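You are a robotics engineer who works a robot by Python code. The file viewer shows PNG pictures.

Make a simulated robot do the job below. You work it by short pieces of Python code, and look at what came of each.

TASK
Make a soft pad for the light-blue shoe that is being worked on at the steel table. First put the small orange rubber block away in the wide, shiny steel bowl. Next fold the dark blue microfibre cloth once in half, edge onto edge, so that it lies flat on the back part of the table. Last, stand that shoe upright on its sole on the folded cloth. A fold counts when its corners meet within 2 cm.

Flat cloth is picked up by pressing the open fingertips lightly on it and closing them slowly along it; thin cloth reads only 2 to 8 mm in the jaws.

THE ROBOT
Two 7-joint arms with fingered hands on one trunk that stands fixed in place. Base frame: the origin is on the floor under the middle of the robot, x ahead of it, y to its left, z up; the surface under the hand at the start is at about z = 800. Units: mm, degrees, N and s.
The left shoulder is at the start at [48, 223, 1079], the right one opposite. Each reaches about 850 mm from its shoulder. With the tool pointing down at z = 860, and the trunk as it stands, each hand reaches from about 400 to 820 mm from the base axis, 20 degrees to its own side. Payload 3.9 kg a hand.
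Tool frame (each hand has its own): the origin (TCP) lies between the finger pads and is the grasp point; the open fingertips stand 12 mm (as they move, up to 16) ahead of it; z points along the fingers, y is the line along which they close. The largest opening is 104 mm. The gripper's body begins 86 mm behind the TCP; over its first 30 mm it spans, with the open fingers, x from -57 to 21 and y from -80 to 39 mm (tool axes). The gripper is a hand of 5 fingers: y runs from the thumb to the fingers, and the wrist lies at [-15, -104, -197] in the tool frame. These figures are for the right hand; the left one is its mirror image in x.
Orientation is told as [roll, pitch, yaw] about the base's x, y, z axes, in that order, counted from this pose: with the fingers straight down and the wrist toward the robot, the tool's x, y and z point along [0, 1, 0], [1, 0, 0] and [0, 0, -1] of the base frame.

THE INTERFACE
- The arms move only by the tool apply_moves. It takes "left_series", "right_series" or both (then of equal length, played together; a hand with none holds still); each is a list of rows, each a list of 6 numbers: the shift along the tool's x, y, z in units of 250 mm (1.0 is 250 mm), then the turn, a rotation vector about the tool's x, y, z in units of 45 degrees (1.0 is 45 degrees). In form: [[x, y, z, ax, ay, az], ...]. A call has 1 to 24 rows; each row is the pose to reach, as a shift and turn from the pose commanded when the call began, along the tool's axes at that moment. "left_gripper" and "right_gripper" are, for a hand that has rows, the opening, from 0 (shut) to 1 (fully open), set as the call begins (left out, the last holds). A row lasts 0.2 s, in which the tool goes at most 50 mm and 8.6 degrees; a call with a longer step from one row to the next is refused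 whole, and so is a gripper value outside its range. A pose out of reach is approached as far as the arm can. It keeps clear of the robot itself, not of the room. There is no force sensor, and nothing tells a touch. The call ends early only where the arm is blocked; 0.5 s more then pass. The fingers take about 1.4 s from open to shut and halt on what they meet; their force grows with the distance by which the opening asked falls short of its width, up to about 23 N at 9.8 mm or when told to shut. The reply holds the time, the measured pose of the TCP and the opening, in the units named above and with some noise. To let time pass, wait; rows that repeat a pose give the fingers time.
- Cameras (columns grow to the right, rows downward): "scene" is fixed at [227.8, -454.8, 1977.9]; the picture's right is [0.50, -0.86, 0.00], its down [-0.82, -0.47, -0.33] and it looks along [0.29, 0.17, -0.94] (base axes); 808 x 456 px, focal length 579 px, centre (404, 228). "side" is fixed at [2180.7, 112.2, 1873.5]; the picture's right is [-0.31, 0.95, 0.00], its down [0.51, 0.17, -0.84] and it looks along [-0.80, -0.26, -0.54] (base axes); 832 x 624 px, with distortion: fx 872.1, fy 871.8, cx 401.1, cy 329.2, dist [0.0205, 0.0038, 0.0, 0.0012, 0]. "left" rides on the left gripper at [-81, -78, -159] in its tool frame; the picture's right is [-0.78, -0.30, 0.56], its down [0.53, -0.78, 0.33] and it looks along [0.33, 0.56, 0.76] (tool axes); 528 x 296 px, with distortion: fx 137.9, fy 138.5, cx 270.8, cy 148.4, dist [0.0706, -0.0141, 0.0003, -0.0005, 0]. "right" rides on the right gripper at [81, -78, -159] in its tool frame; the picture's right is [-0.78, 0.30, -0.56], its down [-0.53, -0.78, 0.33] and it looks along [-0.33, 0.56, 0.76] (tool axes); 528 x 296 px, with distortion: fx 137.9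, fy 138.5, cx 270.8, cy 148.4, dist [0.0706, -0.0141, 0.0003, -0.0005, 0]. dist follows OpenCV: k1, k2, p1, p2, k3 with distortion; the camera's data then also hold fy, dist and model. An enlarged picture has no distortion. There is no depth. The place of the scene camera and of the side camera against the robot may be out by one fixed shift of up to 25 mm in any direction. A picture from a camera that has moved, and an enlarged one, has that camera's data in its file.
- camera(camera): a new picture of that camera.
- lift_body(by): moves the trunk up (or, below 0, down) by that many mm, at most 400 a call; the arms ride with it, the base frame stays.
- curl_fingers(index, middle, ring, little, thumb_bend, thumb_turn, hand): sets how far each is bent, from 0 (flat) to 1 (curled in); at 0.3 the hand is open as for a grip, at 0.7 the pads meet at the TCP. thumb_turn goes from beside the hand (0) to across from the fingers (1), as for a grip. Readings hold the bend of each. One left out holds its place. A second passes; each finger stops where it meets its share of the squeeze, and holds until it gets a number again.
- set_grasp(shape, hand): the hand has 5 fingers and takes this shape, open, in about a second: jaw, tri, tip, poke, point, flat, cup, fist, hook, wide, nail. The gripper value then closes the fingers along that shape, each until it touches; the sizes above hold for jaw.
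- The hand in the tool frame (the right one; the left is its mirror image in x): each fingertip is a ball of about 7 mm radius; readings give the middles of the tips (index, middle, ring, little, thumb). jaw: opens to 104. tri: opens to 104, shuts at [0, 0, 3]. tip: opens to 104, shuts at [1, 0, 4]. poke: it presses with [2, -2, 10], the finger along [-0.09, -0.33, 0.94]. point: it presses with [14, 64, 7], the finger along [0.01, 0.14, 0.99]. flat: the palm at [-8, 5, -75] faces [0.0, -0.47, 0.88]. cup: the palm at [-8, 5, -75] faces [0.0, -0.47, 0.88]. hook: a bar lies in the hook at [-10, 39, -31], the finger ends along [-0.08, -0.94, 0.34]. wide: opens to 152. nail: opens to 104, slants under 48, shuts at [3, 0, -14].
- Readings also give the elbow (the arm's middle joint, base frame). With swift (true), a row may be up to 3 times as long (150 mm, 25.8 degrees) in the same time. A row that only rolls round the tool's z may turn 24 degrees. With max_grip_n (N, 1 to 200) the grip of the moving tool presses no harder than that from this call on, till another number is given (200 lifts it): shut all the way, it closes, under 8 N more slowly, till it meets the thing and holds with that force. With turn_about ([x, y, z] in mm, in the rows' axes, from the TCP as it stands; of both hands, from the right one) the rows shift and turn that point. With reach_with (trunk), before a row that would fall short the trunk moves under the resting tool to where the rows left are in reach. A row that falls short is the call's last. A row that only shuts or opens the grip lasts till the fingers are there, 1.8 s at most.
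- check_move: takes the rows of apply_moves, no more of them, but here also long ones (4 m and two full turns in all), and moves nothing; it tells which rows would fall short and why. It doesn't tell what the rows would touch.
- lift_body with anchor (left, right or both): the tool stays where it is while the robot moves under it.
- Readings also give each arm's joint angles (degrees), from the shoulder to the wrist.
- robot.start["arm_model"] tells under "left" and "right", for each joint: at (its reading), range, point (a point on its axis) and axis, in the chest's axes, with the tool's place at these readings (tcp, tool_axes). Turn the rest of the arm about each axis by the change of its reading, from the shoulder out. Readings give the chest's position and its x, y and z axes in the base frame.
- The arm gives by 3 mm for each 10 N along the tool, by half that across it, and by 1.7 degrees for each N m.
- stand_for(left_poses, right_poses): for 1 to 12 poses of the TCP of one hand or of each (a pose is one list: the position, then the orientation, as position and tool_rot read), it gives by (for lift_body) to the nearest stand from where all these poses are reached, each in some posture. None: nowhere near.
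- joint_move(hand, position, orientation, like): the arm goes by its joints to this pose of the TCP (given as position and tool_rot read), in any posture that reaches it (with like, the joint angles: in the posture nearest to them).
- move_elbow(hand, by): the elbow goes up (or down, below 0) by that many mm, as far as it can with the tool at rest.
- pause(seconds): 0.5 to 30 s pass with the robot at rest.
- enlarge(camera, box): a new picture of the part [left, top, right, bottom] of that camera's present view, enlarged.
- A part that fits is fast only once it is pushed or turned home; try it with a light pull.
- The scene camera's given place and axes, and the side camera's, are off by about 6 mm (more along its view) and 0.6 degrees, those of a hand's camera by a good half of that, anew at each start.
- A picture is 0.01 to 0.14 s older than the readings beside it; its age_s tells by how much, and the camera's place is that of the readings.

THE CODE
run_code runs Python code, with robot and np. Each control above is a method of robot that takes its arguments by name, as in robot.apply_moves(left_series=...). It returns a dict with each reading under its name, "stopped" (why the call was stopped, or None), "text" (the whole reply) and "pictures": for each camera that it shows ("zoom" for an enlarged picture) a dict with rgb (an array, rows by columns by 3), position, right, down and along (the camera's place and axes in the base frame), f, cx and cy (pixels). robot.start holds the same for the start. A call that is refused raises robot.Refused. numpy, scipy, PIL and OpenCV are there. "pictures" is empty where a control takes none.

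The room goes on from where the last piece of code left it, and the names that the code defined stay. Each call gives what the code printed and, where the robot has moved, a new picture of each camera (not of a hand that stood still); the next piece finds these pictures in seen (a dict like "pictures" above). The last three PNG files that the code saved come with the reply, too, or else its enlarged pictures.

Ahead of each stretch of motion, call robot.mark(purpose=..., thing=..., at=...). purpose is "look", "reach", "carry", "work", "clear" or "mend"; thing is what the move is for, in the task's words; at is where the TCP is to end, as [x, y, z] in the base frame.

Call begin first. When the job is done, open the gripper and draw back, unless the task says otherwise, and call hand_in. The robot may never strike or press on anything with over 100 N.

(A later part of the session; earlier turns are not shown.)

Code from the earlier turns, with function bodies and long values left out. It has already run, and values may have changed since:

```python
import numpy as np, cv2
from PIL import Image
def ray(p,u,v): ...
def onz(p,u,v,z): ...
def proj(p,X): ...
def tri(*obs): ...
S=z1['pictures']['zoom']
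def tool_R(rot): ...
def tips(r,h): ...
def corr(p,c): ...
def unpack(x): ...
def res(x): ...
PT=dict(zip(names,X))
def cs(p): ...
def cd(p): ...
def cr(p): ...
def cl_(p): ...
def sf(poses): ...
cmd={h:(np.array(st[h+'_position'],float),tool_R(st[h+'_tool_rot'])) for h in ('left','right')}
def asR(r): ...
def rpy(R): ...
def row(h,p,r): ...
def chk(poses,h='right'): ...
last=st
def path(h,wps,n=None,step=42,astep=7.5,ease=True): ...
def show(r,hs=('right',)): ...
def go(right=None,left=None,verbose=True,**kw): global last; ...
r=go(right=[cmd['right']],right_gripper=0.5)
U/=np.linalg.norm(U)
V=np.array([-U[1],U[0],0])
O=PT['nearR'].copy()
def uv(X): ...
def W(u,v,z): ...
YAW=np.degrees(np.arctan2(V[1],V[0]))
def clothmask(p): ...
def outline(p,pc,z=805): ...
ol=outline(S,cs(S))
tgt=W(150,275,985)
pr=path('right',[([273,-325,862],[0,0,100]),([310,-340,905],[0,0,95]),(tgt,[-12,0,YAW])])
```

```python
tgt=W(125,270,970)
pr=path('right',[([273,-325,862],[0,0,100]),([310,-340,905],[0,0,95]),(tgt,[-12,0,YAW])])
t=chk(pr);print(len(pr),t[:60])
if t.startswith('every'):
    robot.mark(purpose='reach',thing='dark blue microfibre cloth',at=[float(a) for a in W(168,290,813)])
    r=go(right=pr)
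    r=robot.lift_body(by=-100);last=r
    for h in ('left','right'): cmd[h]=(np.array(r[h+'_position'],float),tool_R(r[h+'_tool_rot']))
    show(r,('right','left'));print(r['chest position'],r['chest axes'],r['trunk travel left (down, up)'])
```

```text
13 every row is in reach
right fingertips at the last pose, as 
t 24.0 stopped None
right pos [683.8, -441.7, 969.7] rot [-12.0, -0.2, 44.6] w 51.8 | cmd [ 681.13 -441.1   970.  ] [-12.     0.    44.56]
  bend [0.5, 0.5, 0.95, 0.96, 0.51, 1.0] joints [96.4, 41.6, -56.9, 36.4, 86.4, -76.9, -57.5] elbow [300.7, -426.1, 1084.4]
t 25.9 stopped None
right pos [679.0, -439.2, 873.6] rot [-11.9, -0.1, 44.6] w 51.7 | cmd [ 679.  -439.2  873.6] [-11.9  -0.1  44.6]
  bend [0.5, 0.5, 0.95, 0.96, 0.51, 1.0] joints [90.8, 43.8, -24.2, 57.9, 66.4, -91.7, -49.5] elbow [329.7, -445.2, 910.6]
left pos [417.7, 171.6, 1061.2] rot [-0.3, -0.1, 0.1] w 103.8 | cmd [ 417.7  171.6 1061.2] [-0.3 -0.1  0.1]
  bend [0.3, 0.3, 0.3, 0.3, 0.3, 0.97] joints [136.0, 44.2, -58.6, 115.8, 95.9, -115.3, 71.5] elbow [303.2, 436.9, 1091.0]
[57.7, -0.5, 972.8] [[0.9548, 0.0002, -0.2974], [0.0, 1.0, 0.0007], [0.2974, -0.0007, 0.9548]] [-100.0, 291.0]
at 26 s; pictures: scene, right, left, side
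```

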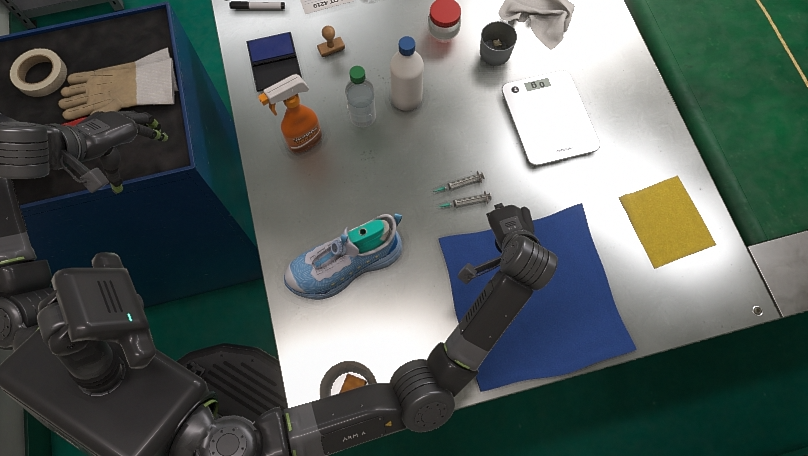

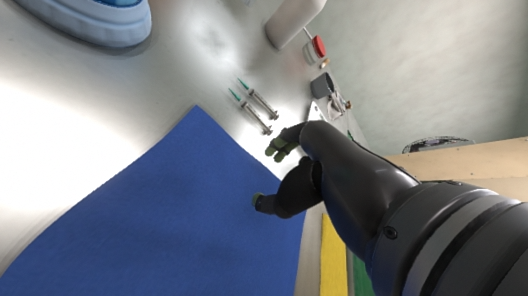

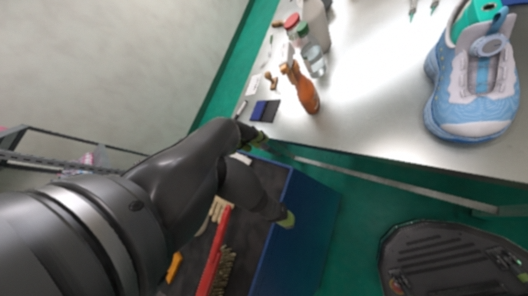

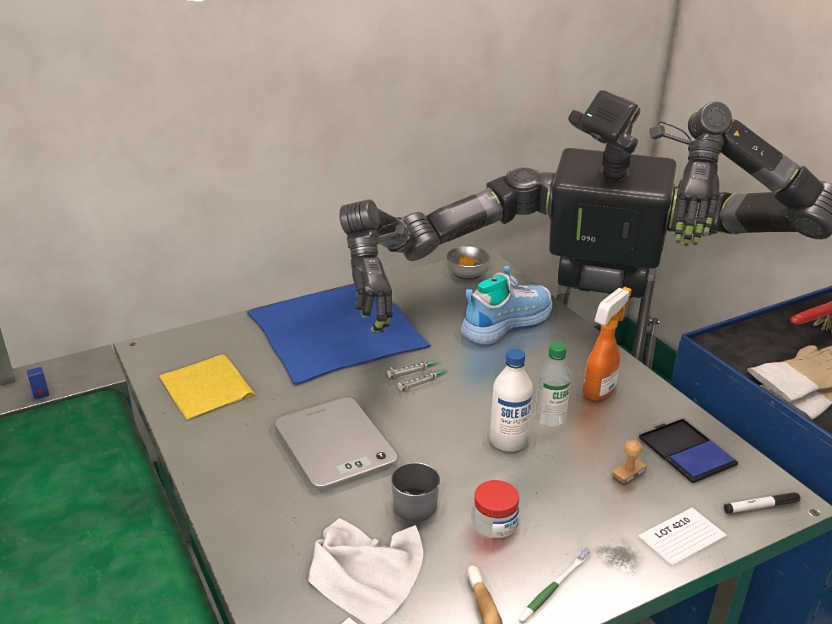

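```python
r=robot.move_elbow(hand='right',by=100);last=r;show(r)
cmd['right']=(np.array(r['right_position'],float),tool_R(r['right_tool_rot']))
for roll in (-12,-9,-6):
    print(roll,chk([(W(168,293,830),[roll,0,YAW]),(W(168,293,812),[roll,0,YAW]),(W(166,230,900),[roll,0,YAW]),(W(165,160,930),[roll,-5,YAW]),(W(163,90,880),[roll,-10,YAW]),(W(162,40,825),[roll,-15,YAW]),(W(162,-30,825),[roll,-15,YAW])])[:200])
Z=robot.enlarge(camera='right',box=[170,80,300,210])['pictures']['zoom']
```

```text
t 28.0 stopped None
right pos [680.9, -439.3, 869.3] rot [-12.2, 0.1, 44.7] w 51.7 | cmd [ 679.  -439.2  873.6] [-11.9  -0.1  44.6]
  bend [0.5, 0.5, 0.95, 0.96, 0.51, 1.0] joints [120.9, 56.1, -92.1, 58.3, 109.4, -67.1, -48.4] elbow [287.4, -483.0, 1006.6]
-12 every row is in reach
right fingertips at the last pose, as now bent (base frame): [[511.0, -648.0, 827.0], [523.0, -662.0, 831.0], [486.0, -702.0, 879.0], [491.0, -712.0, 888.0], [470.0, -700.0, 813.
-9 every row is in reach
right fingertips at the last pose, as now bent (base frame): [[511.0, -648.0, 828.0], [523.0, -661.0, 830.0], [488.0, -704.0, 879.0], [494.0, -714.0, 887.0], [470.0, -700.0, 813.
-6 right hand would fall short: row 1 (row 1: the arm is stretched; short by 4.0 mm and 0.0 degrees; another posture of the arm reaches the last pose; with reach_with the robot looks for a place from whi
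at 28 s; pictures: scene, side, 157_zoom.png
```

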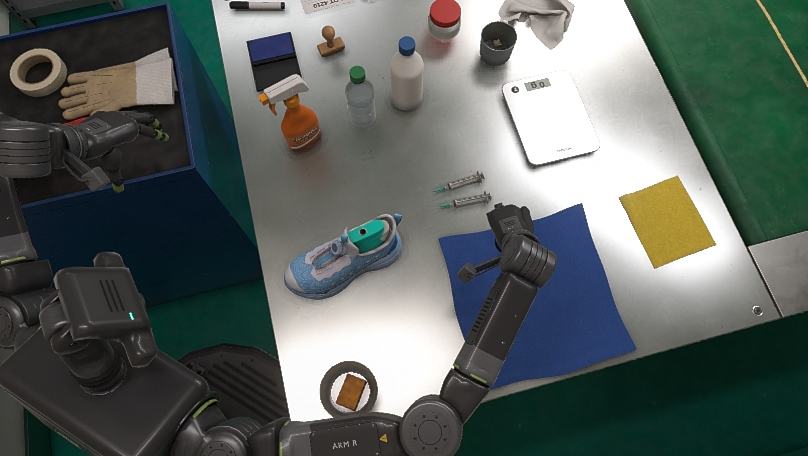

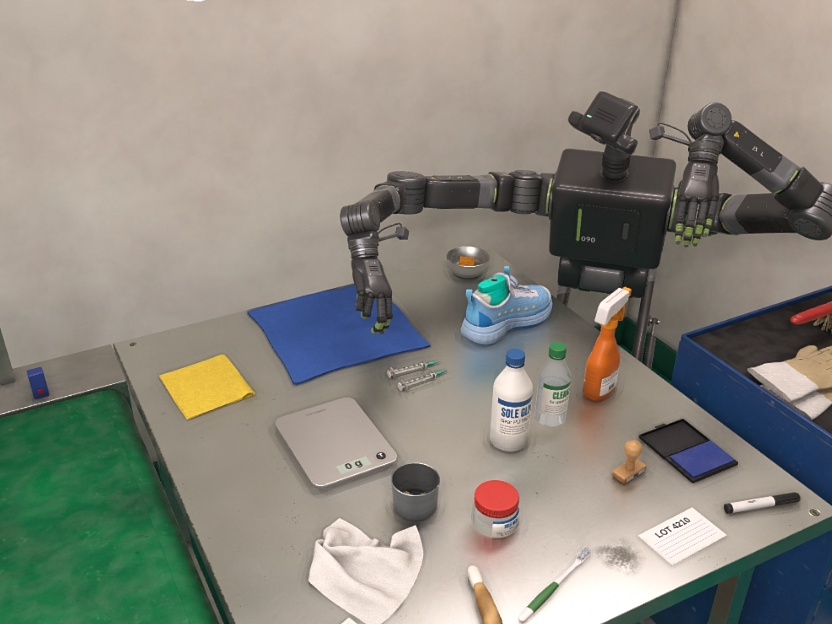

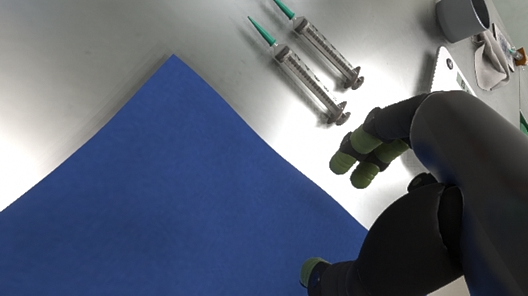

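```python
print('corner by hand cam',uv(onz(cr(Z),173,54,805)),'edge',uv(onz(cr(Z),330,197,805)),uv(onz(cr(Z),367,230,805)))
RG=[-11,0,YAW]
pr=path('right',[(W(166,288,835),RG),(W(168,289,815),RG)],step=24)
r=go(right=pr,right_gripper=0.55)
print(uv(np.array(r['right_position'])));print(uv(tips(r,'right')));print(r['right_fingertips'])
B=robot.enlarge(camera='side',box=[310,310,410,385])['pictures']['zoom']
Z=robot.enlarge(camera='right',box=[215,115,325,235])['pictures']['zoom']
```

```text
corner by hand cam [[  4.56 322.17 805.  ]] edge [[163.5  311.75 805.  ]] [[218.01 308.76 805.  ]]
t 29.4 stopped None
right pos [726.5, -458.2, 814.5] rot [-10.8, -0.2, 44.3] w 57.1 | cmd [ 724.84 -458.41  815.  ] [-11.     0.    44.56]
  bend [0.48, 0.48, 0.95, 0.96, 0.48, 1.0] joints [113.6, 44.5, -91.8, 33.7, 117.0, -66.6, -63.3] elbow [341.2, -438.3, 987.1]
[[169.01 290.33 814.5 ]]
[[160.38 326.39 808.98]
 [179.28 326.59 812.89]
 [183.52 282.06 873.24]
 [193.71 282.38 882.31]
 [169.9  253.74 811.52]]
[[9.7, 36.0, 3.9], [-9.6, 36.3, 3.6], [-25.3, -8.0, -55.0], [-37.0, -7.6, -62.0], [-0.5, -36.6, 3.0]]
at 29 s; pictures: scene, right, side, 160_zoom.png, 161_zoom.png
```

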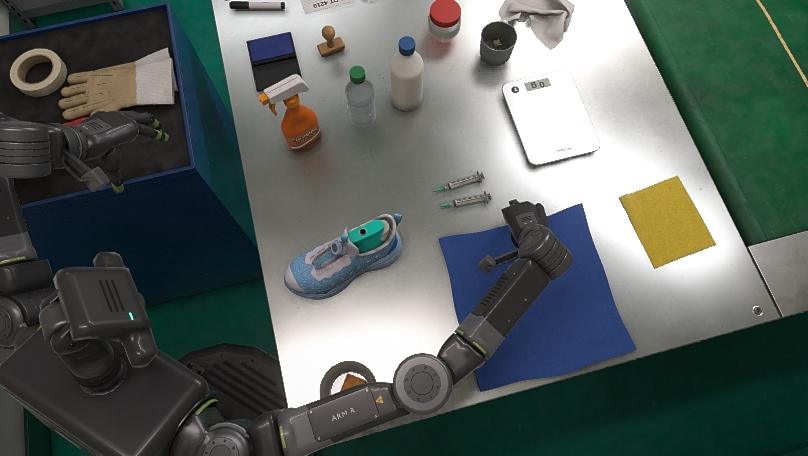

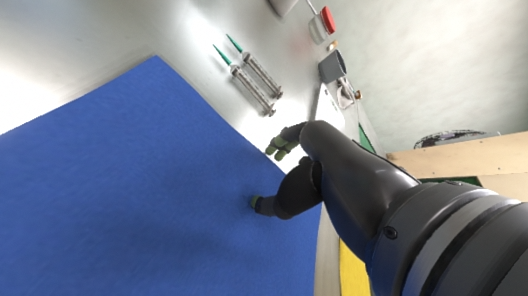

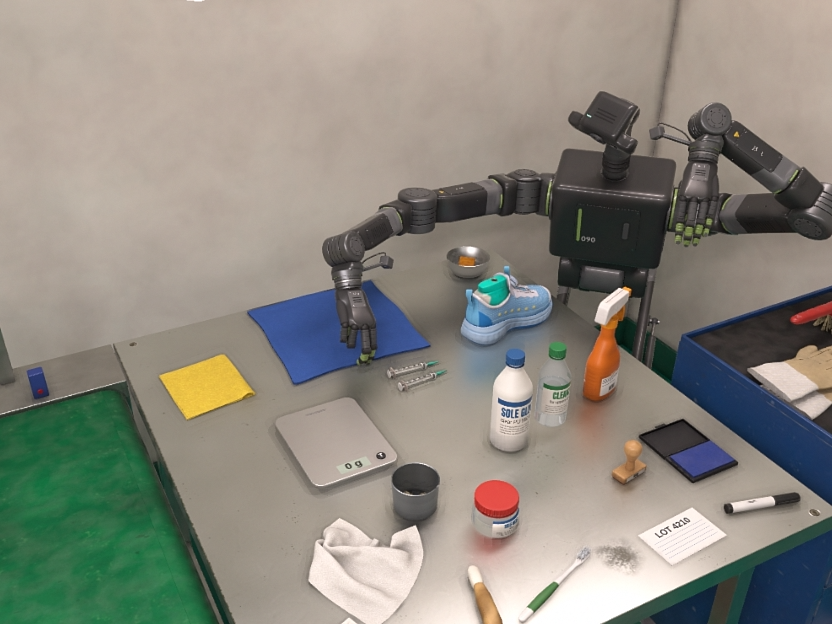

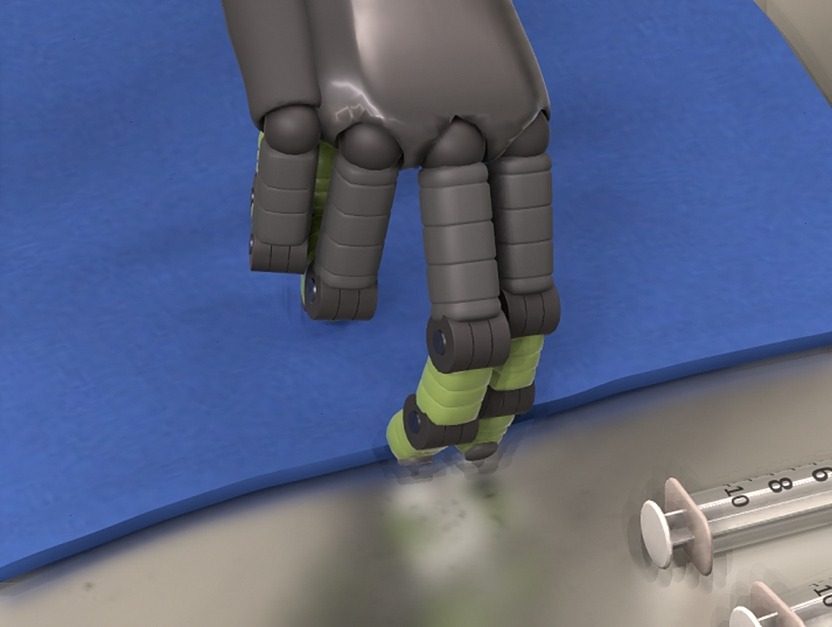

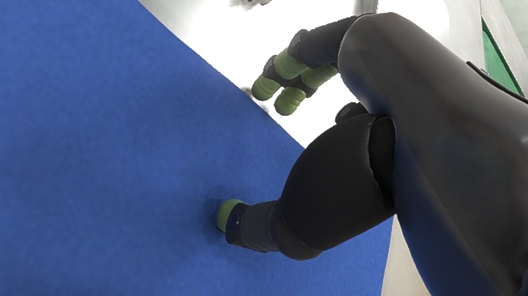

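```python
robot.mark(purpose='work',thing='dark blue microfibre cloth',at=[float(a) for a in W(168,289,812)])
r=go(right=[(W(168,289,812),tool_R(RG))],max_grip_n=200)
print(uv(np.array(r['right_position'])));print(uv(tips(r,'right')))
r=go(right=[cmd['right']],right_gripper=0.27)
print(uv(np.array(r['right_position'])));print(uv(tips(r,'right')))
B=robot.enlarge(camera='side',box=[270,290,440,400])['pictures']['zoom']
Z=robot.enlarge(camera='right',box=[215,115,325,235])['pictures']['zoom']
```

```text
t 29.8 stopped None
right pos [727.1, -459.1, 812.5] rot [-10.8, -0.2, 44.2] w 57.1 | cmd [ 724.84 -458.41  812.  ] [-11.     0.    44.56]
  bend [0.48, 0.48, 0.95, 0.96, 0.48, 1.0] joints [113.3, 44.6, -91.7, 33.7, 116.9, -66.4, -63.4] elbow [340.6, -439.2, 989.7]
[[170.08 290.13 812.5 ]]
[[162.36 326.09 806.73]
 [180.41 326.37 810.89]
 [184.57 281.83 871.24]
 [194.75 282.13 880.31]
 [170.9  253.53 809.52]]
t 30.6 stopped None
right pos [727.4, -458.8, 812.9] rot [-10.8, -0.3, 44.2] w 32.9 | cmd [ 724.84 -458.41  812.  ] [-11.     0.    44.56]
  bend [0.57, 0.58, 0.95, 0.96, 0.57, 1.0] joints [113.3, 44.5, -91.6, 33.5, 117.0, -66.4, -63.4] elbow [340.8, -436.1, 985.5]
[[170.07 290.55 812.9 ]]
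[[162.83 313.72 807.44]
 [179.91 313.8  810.8 ]
 [184.57 282.15 871.62]
 [194.75 282.44 880.69]
 [170.64 265.96 810.06]]
at 31 s; pictures: scene, right, side, 165_zoom.png, 166_zoom.png
```

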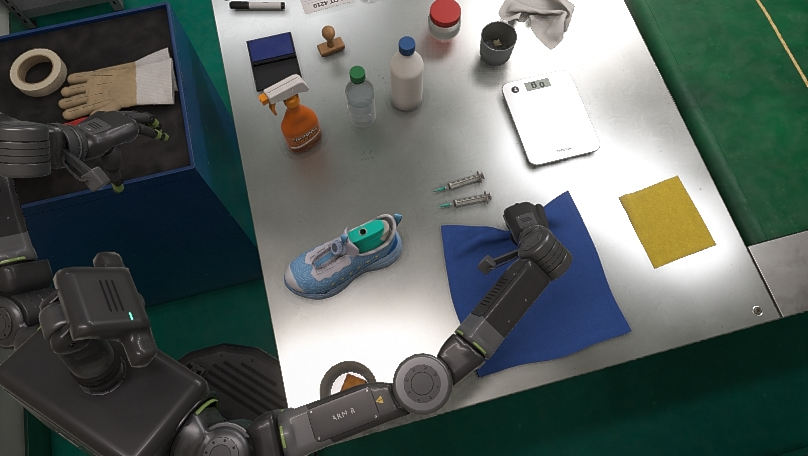

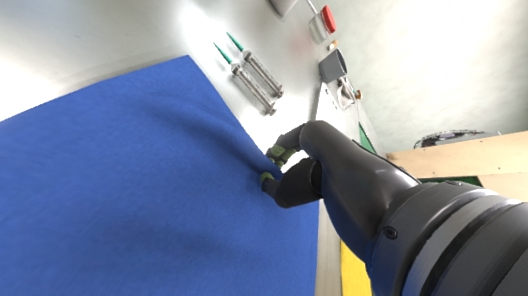

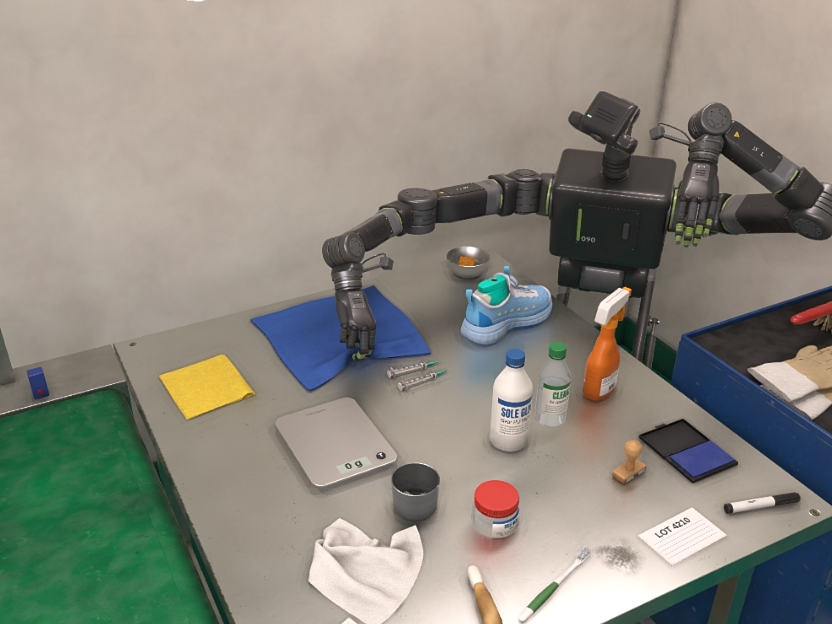

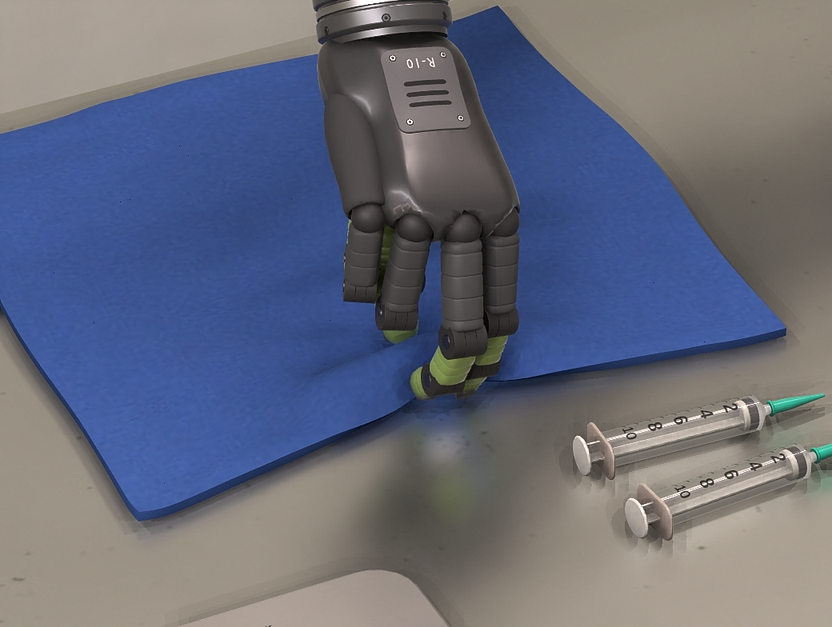

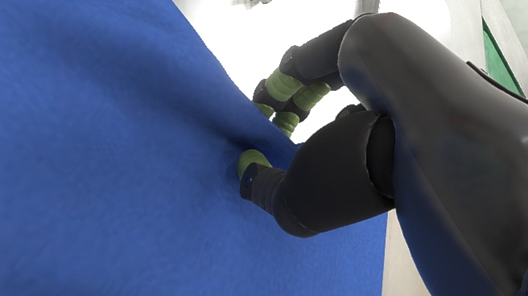

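```python
r=go(right=[cmd['right']],right_gripper=0.0)
print(uv(np.array(r['right_position'])));print(uv(tips(r,'right')))
B=robot.enlarge(camera='side',box=[320,320,400,380])['pictures']['zoom']
Z=robot.enlarge(camera='right',box=[235,125,315,205])['pictures']['zoom']
A=robot.enlarge(camera='scene',box=[400,180,680,400])['pictures']['zoom']
```

```text
t 32.6 stopped None
right pos [727.0, -458.8, 813.4] rot [-10.8, -0.3, 44.2] w 9.8 | cmd [ 724.84 -458.41  812.  ] [-11.     0.    44.56]
  bend [0.7, 0.7, 1.0, 1.0, 0.66, 1.0] joints [113.2, 44.6, -91.6, 33.6, 117.0, -66.3, -63.4] elbow [339.8, -437.1, 985.6]
[[169.79 290.26 813.4 ]]
[[161.96 297.94 808.88]
 [177.95 298.91 813.67]
 [182.15 284.53 881.81]
 [192.52 283.33 888.26]
 [169.59 283.47 812.62]]
at 33 s; pictures: scene, right, side, 169_zoom.png, 170_zoom.png, 171_zoom.png
```

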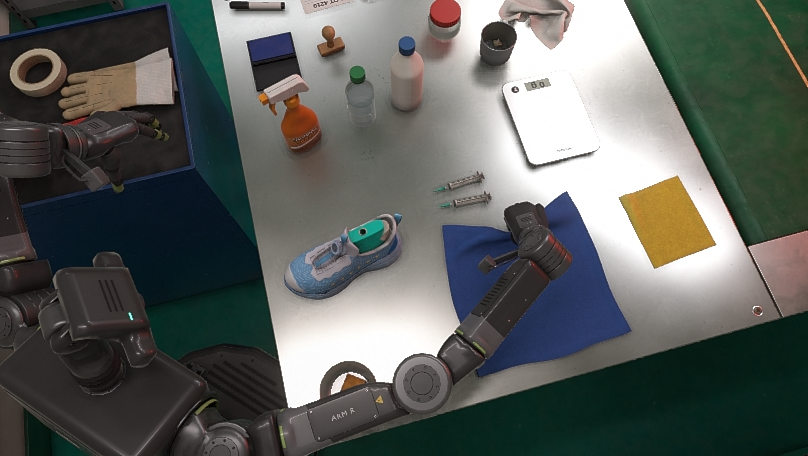

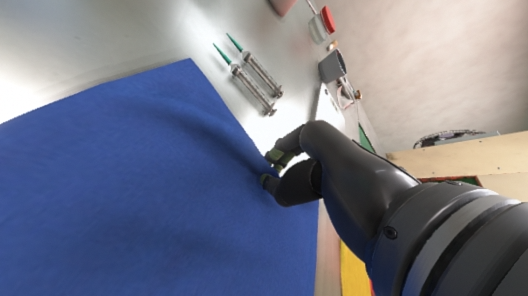

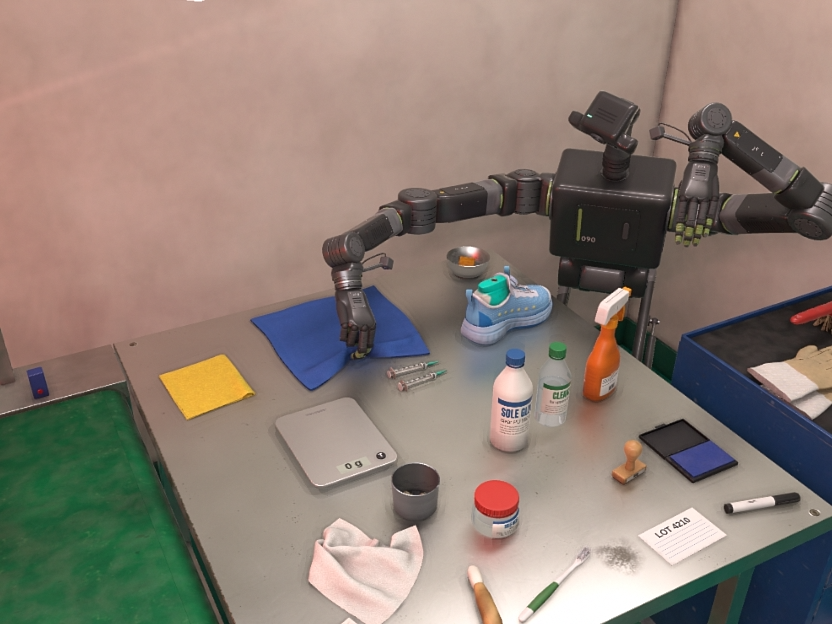

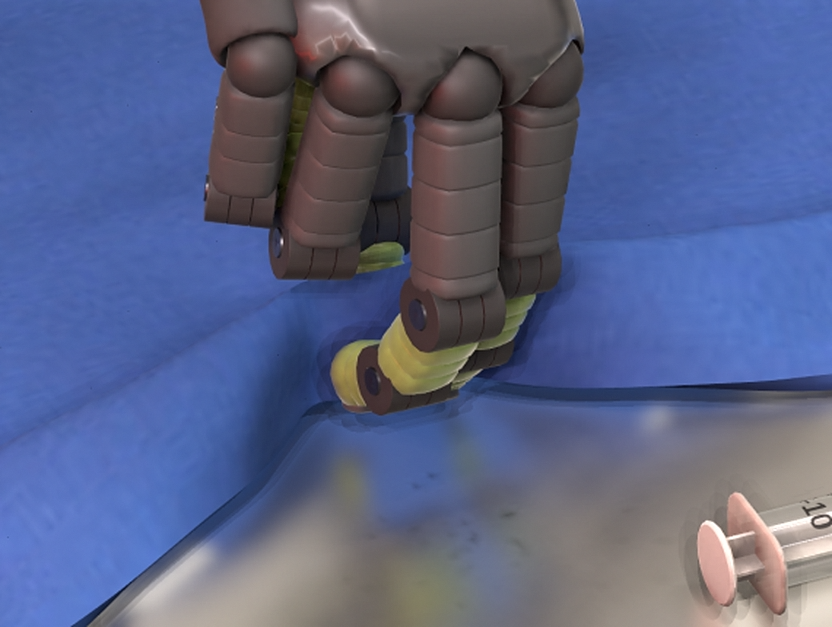

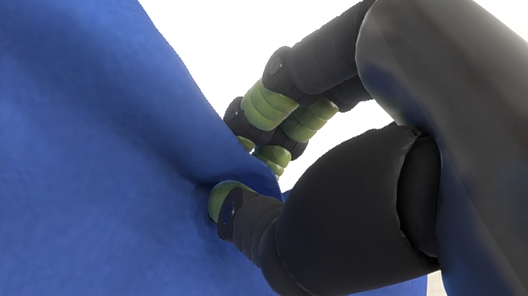

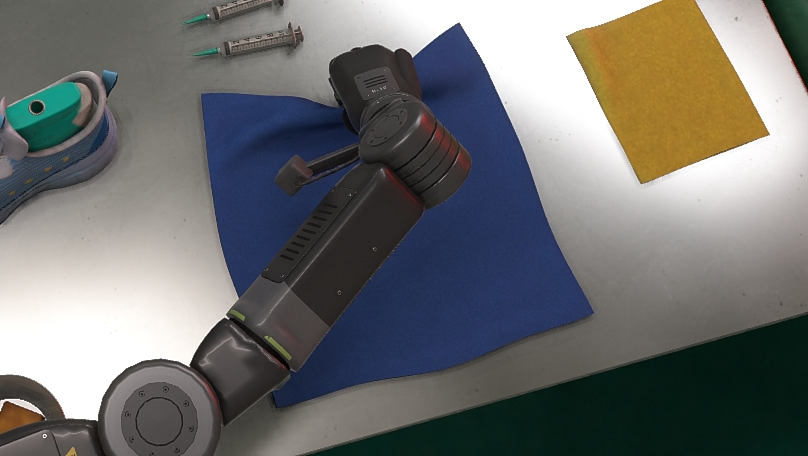

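```python
for n,q in [('nearL',(201,94)),('farL',(460,22)),('farR',(593,313)),('nearR',(277,407))]: print(n,uv(onz(cs(A),*q,805)))
robot.mark(purpose='work',thing='dark blue microfibre cloth',at=[float(a) for a in W(164,75,825)])
pr=path('right',[(W(167,278,845),RG),(W(166,240,895),RG),(W(165,190,922),RG)],step=22)
print(len(pr))
r=go(right=pr)
B=robot.enlarge(camera='side',box=[240,240,450,400])['pictures']['zoom']
A=robot.enlarge(camera='scene',box=[400,180,680,400])['pictures']['zoom']
```

```text
nearL [[ 20.73 351.2  805.  ]]
farL [[309.06 360.73 805.  ]]
farR [[328.69  36.85 805.  ]]
nearR [[  4.64  28.48 805.  ]]
8
t 35.9 stopped None
right pos [651.4, -526.1, 921.8] rot [-10.8, -0.2, 44.2] w 3.2 | cmd [ 652.19 -525.73  922.  ] [-11.     0.    44.56]
  bend [0.69, 0.69, 1.0, 1.0, 0.68, 1.0] joints [124.1, 54.3, -87.3, 37.9, 110.5, -81.2, -62.8] elbow [289.2, -477.6, 1029.3]
at 36 s; pictures: scene, right, side, 174_zoom.png, 175_zoom.png
```

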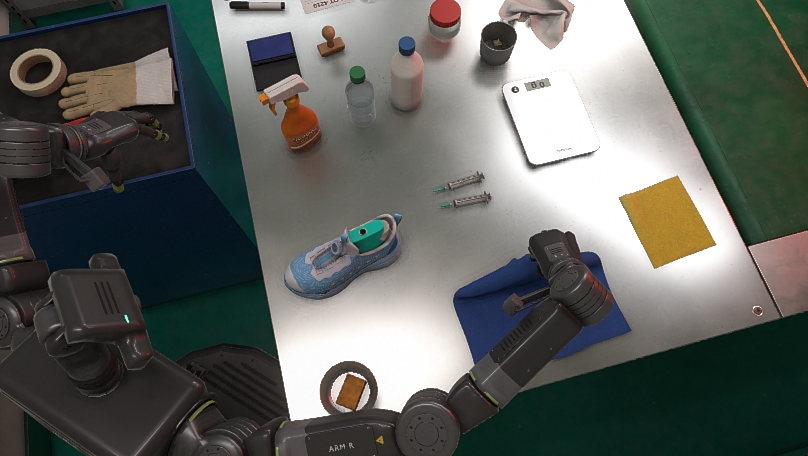

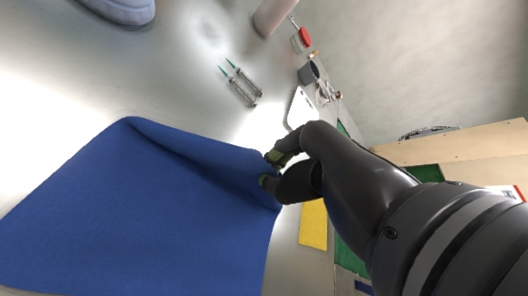

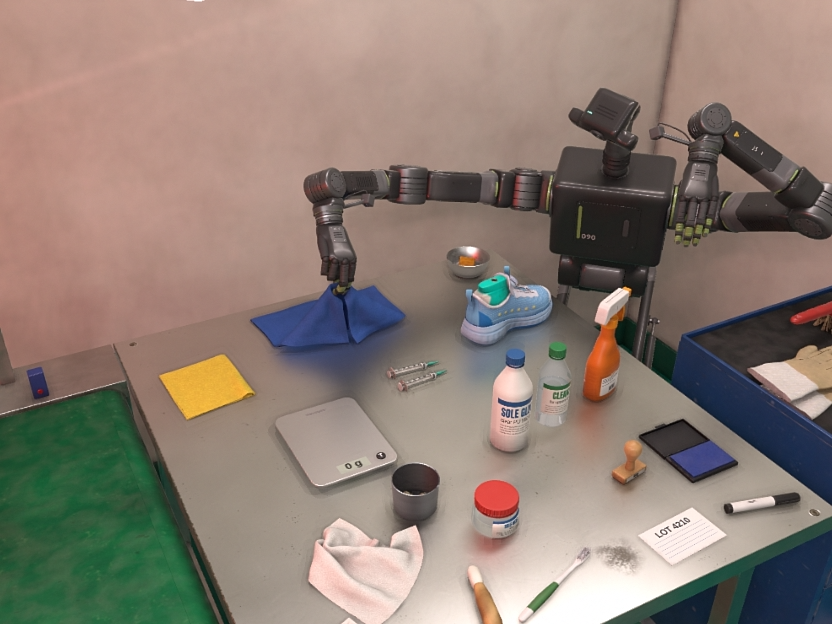

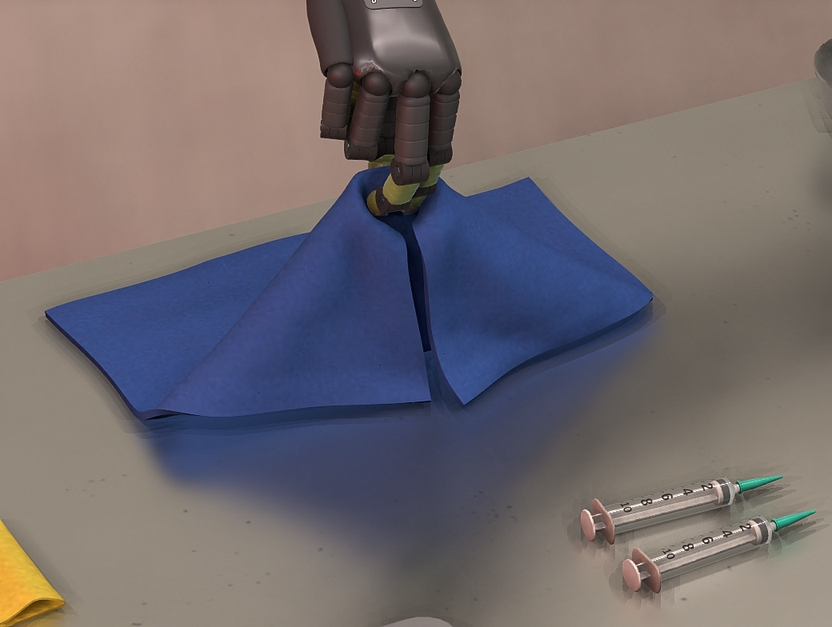

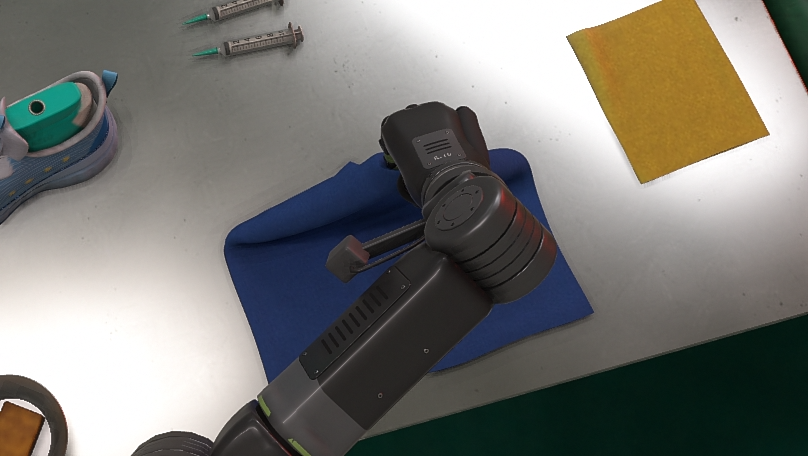

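```python
RG2=[-11,-6,YAW]
pr=path('right',[(W(165,140,900),[-11,-2,YAW]),(W(165,103,860),[-11,-5,YAW]),(W(165,90,833),RG2)],step=22)
print(len(pr))
r=go(right=pr)
B=robot.enlarge(camera='side',box=[240,240,450,400])['pictures']['zoom']
A=robot.enlarge(camera='scene',box=[400,180,680,400])['pictures']['zoom']
```

```text
7
t 37.9 stopped None
right pos [580.2, -596.3, 835.5] rot [-10.8, -6.1, 44.5] w 3.2 | cmd [ 580.94 -595.89  833.  ] [-11.    -6.    44.56]
  bend [0.69, 0.69, 1.0, 1.0, 0.68, 1.0] joints [112.9, 73.4, -86.5, 50.8, 122.0, -72.9, -73.4] elbow [203.7, -531.0, 978.2]
at 38 s; pictures: scene, right, side, 178_zoom.png, 179_zoom.png
```

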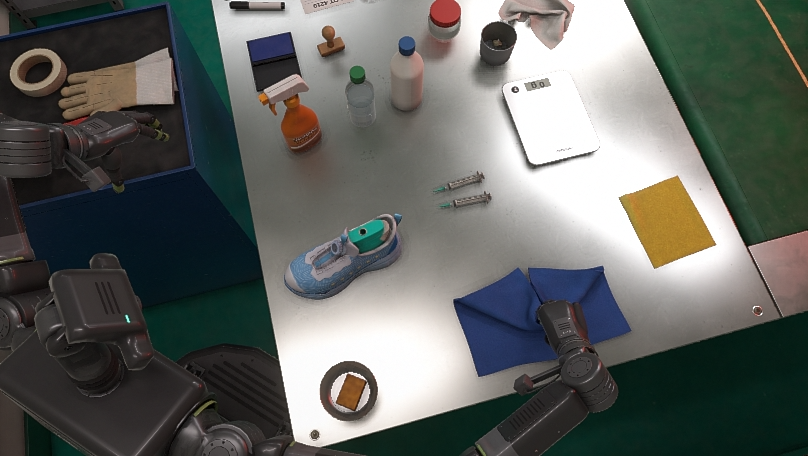

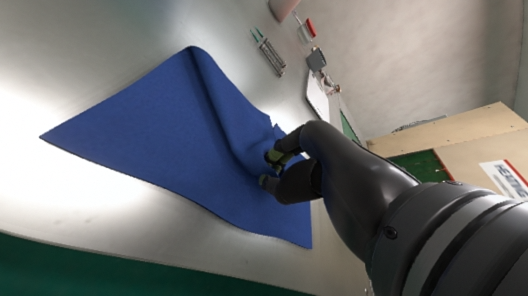

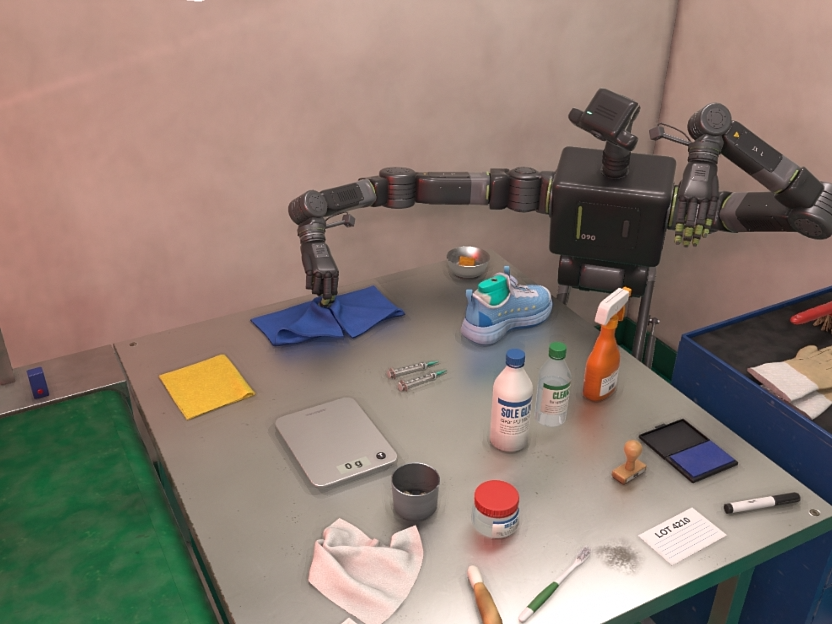

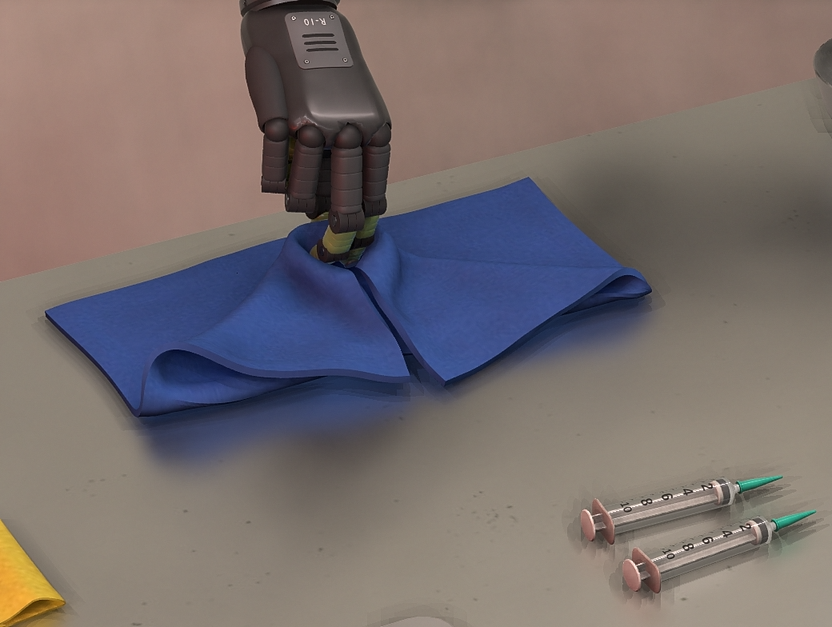

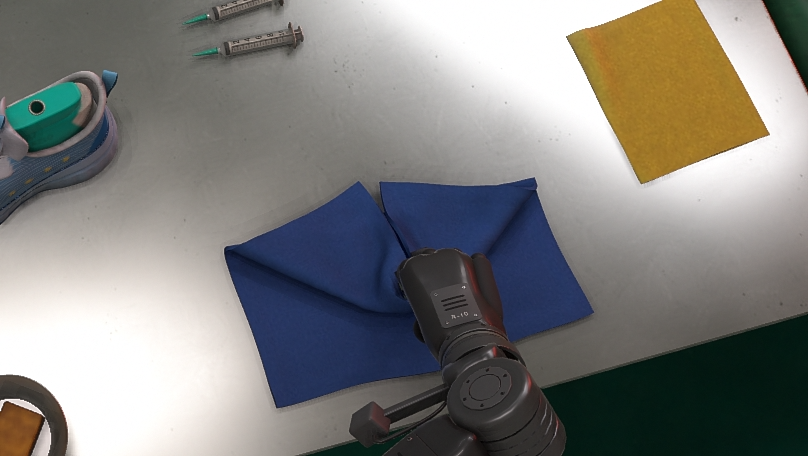

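```python
for n,a,b in [('topNear',(359,181),(445,381)),('topFar',(380,182),(408,376)),('botFar',(593,313),(46,311)),('botNear',(277,407),(529,178)),('foldNear',(224,250),(651,291)),('foldFar',(538,188),(138,412))]:
    X,e=tri((cs(A),*a),(cd(B),*b));print(n,uv(X),np.round(e,1))
print('fold mid',uv(onz(cd(B),412,368,803)),uv(onz(cs(A),385,212,808)))
B2=robot.enlarge(camera='side',box=[265,295,375,355])['pictures']['zoom']
A2=robot.enlarge(camera='scene',box=[480,255,610,325])['pictures']['zoom']
```

```text
topNear [[149.55 220.29 807.33]] [0.1 0.1]
topFar [[168.79 212.75 812.06]] [0.5 0.5]
botFar [[328.25  37.04 804.98]] [0.5 0.5]
botNear [[  4.34  28.32 807.26]] [0. 0.]
foldNear [[ -1.84 186.14 807.08]] [0.4 0.4]
foldFar [[319.65 168.9  807.89]] [2. 2.]
fold mid [[158.29 192.55 803.  ]] [[164.33 183.04 808.  ]]
at 38 s; pictures: 181_zoom.png, 182_zoom.png
```

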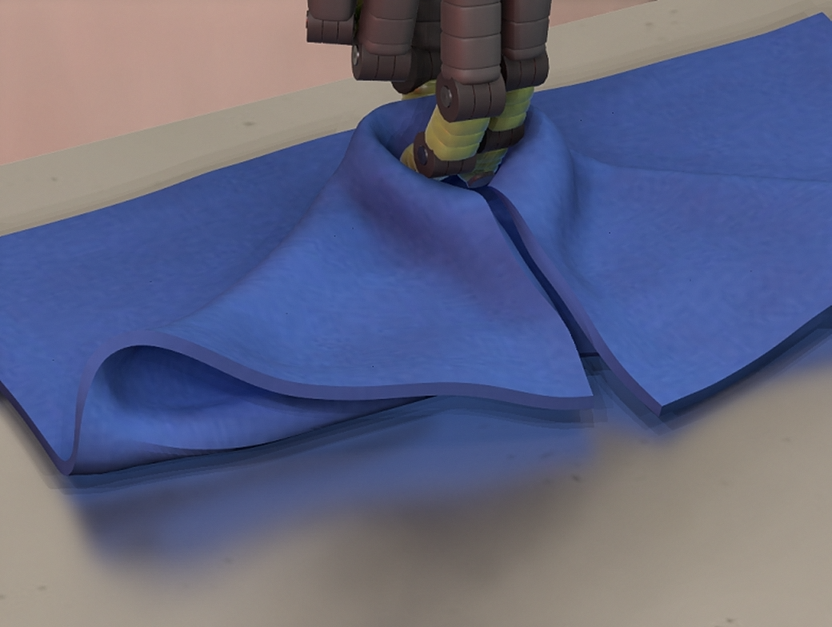

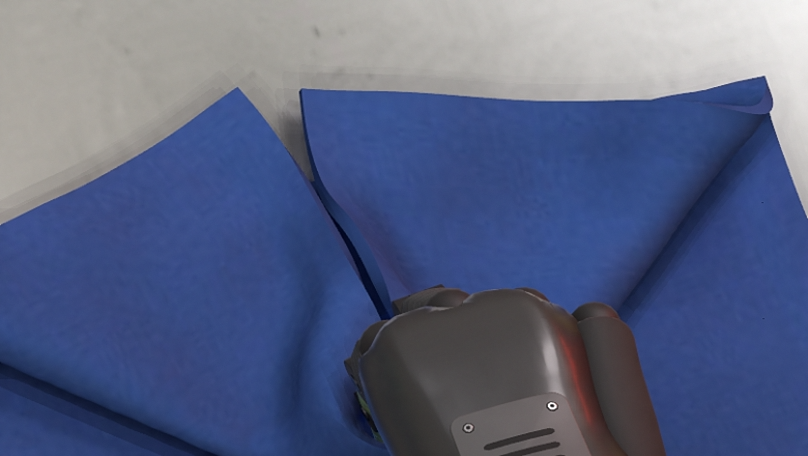

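```python
r=go(right=[(W(165,89,826),tool_R(RG2))],verbose=False)
robot.mark(purpose='clear',thing='dark blue microfibre cloth',at=[float(a) for a in W(165,100,885)])
r=go(right=[cmd['right']],right_gripper=0.3)
pr=path('right',[(W(165,88,855),RG2),(W(165,105,885),[-11,-3,YAW])],step=22)
r=go(right=pr)
B=robot.enlarge(camera='side',box=[245,260,415,375])['pictures']['zoom']
A=robot.enlarge(camera='scene',box=[430,235,660,390])['pictures']['zoom']
```

```text
t 40.6 stopped None
right pos [580.7, -595.3, 826.6] rot [-10.8, -6.0, 44.5] w 31.4 | cmd [ 580.23 -596.6   826.  ] [-11.    -6.    44.56]
  bend [0.58, 0.58, 0.95, 0.96, 0.58, 1.0] joints [111.7, 73.4, -86.3, 50.8, 122.6, -72.0, -74.0] elbow [204.6, -531.5, 975.1]
t 41.7 stopped None
right pos [590.8, -586.1, 883.6] rot [-10.8, -3.0, 44.5] w 31.2 | cmd [ 591.63 -585.37  885.  ] [-11.    -3.    44.56]
  bend [0.58, 0.58, 0.95, 0.96, 0.58, 1.0] joints [119.6, 68.2, -84.6, 46.9, 114.1, -79.9, -68.4] elbow [227.1, -519.0, 997.5]
at 42 s; pictures: scene, right, side, 186_zoom.png, 187_zoom.png
```

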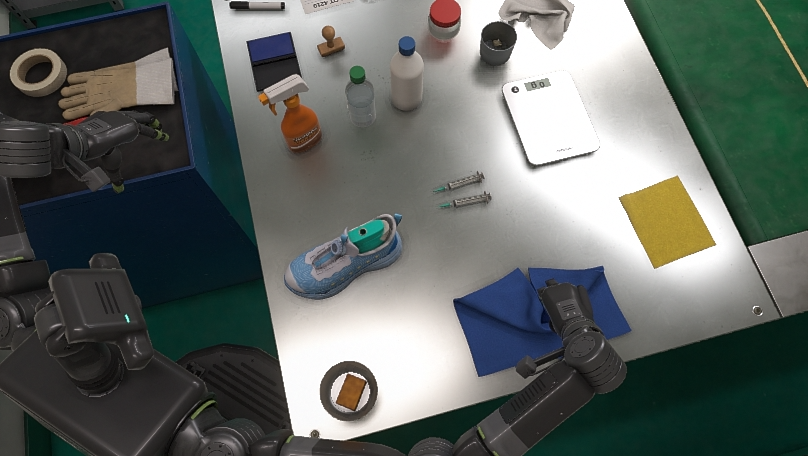

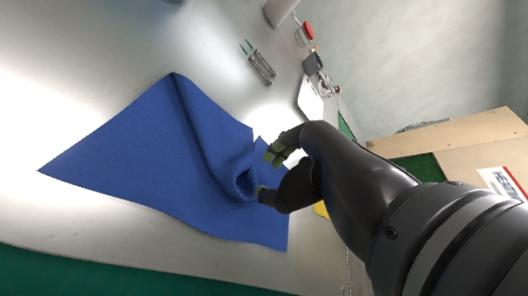

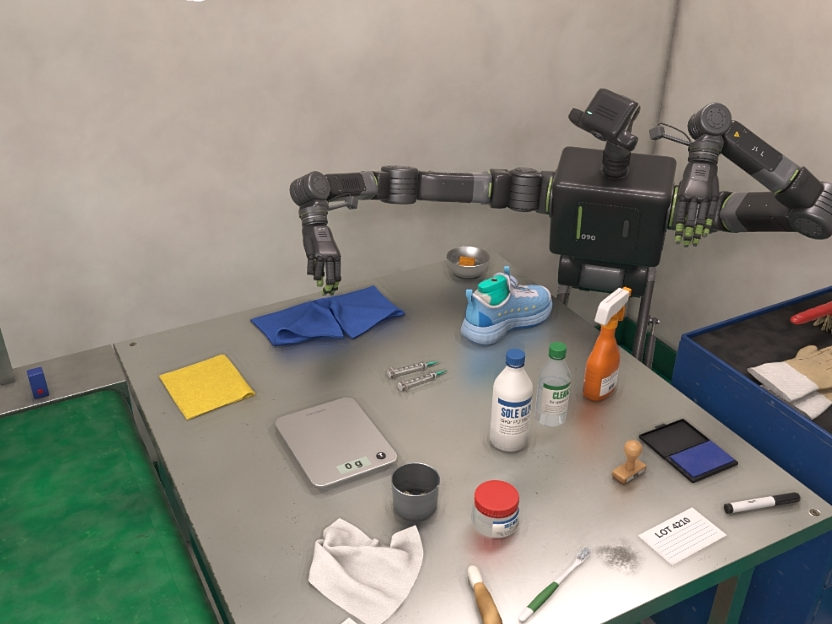

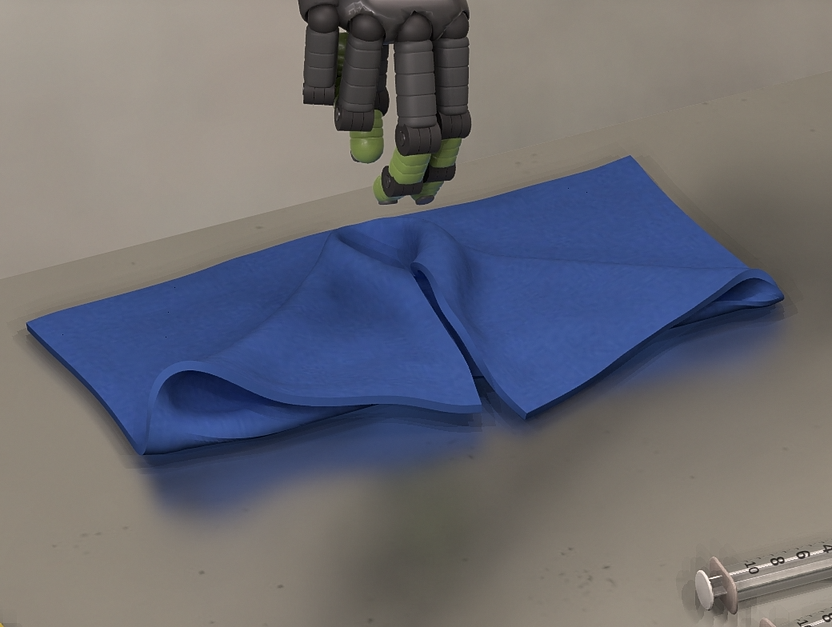

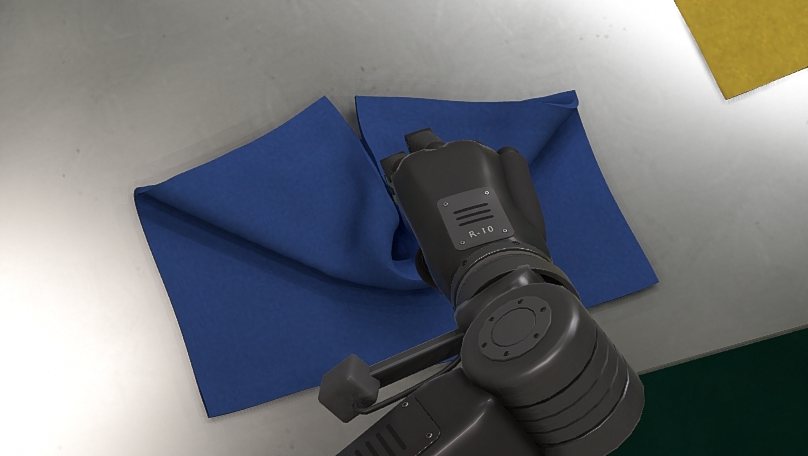

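```python
B2=robot.enlarge(camera='side',box=[300,305,385,355])['pictures']['zoom']
A2=robot.enlarge(camera='scene',box=[480,255,570,305])['pictures']['zoom']
Z=robot.enlarge(camera='right',box=[200,105,290,205])['pictures']['zoom']
def grid(p,pc,us,vs,z,name):
    im=np.ascontiguousarray(p['rgb']).copy()
    for u in us:
        for v in vs:
            x,y=proj(pc,W(u,v,z))[0]
            if 0<=x<im.shape[1] and 0<=y<im.shape[0]:
                cv2.circle(im,(int(round(x)),int(round(y))),2,(255,255,0),-1);cv2.putText(im,'%d,%d'%(u,v),(int(x)+3,int(y)-3),cv2.FONT_HERSHEY_SIMPLEX,0.33,(255,80,80),1,cv2.LINE_AA)
    Image.fromarray(im).save(name)
grid(B2,cd(B2),range(70,260,20),range(170,240,20),801,'g1.png')
grid(A2,cs(A2),range(70,260,20),range(150,240,20),810,'g2.png')
Image.fromarray(Z['rgb']).resize((1056,592),Image.LANCZOS).save('g3.png')
```

```text
at 42 s; pictures: g1.png, g2.png, g3.png
```

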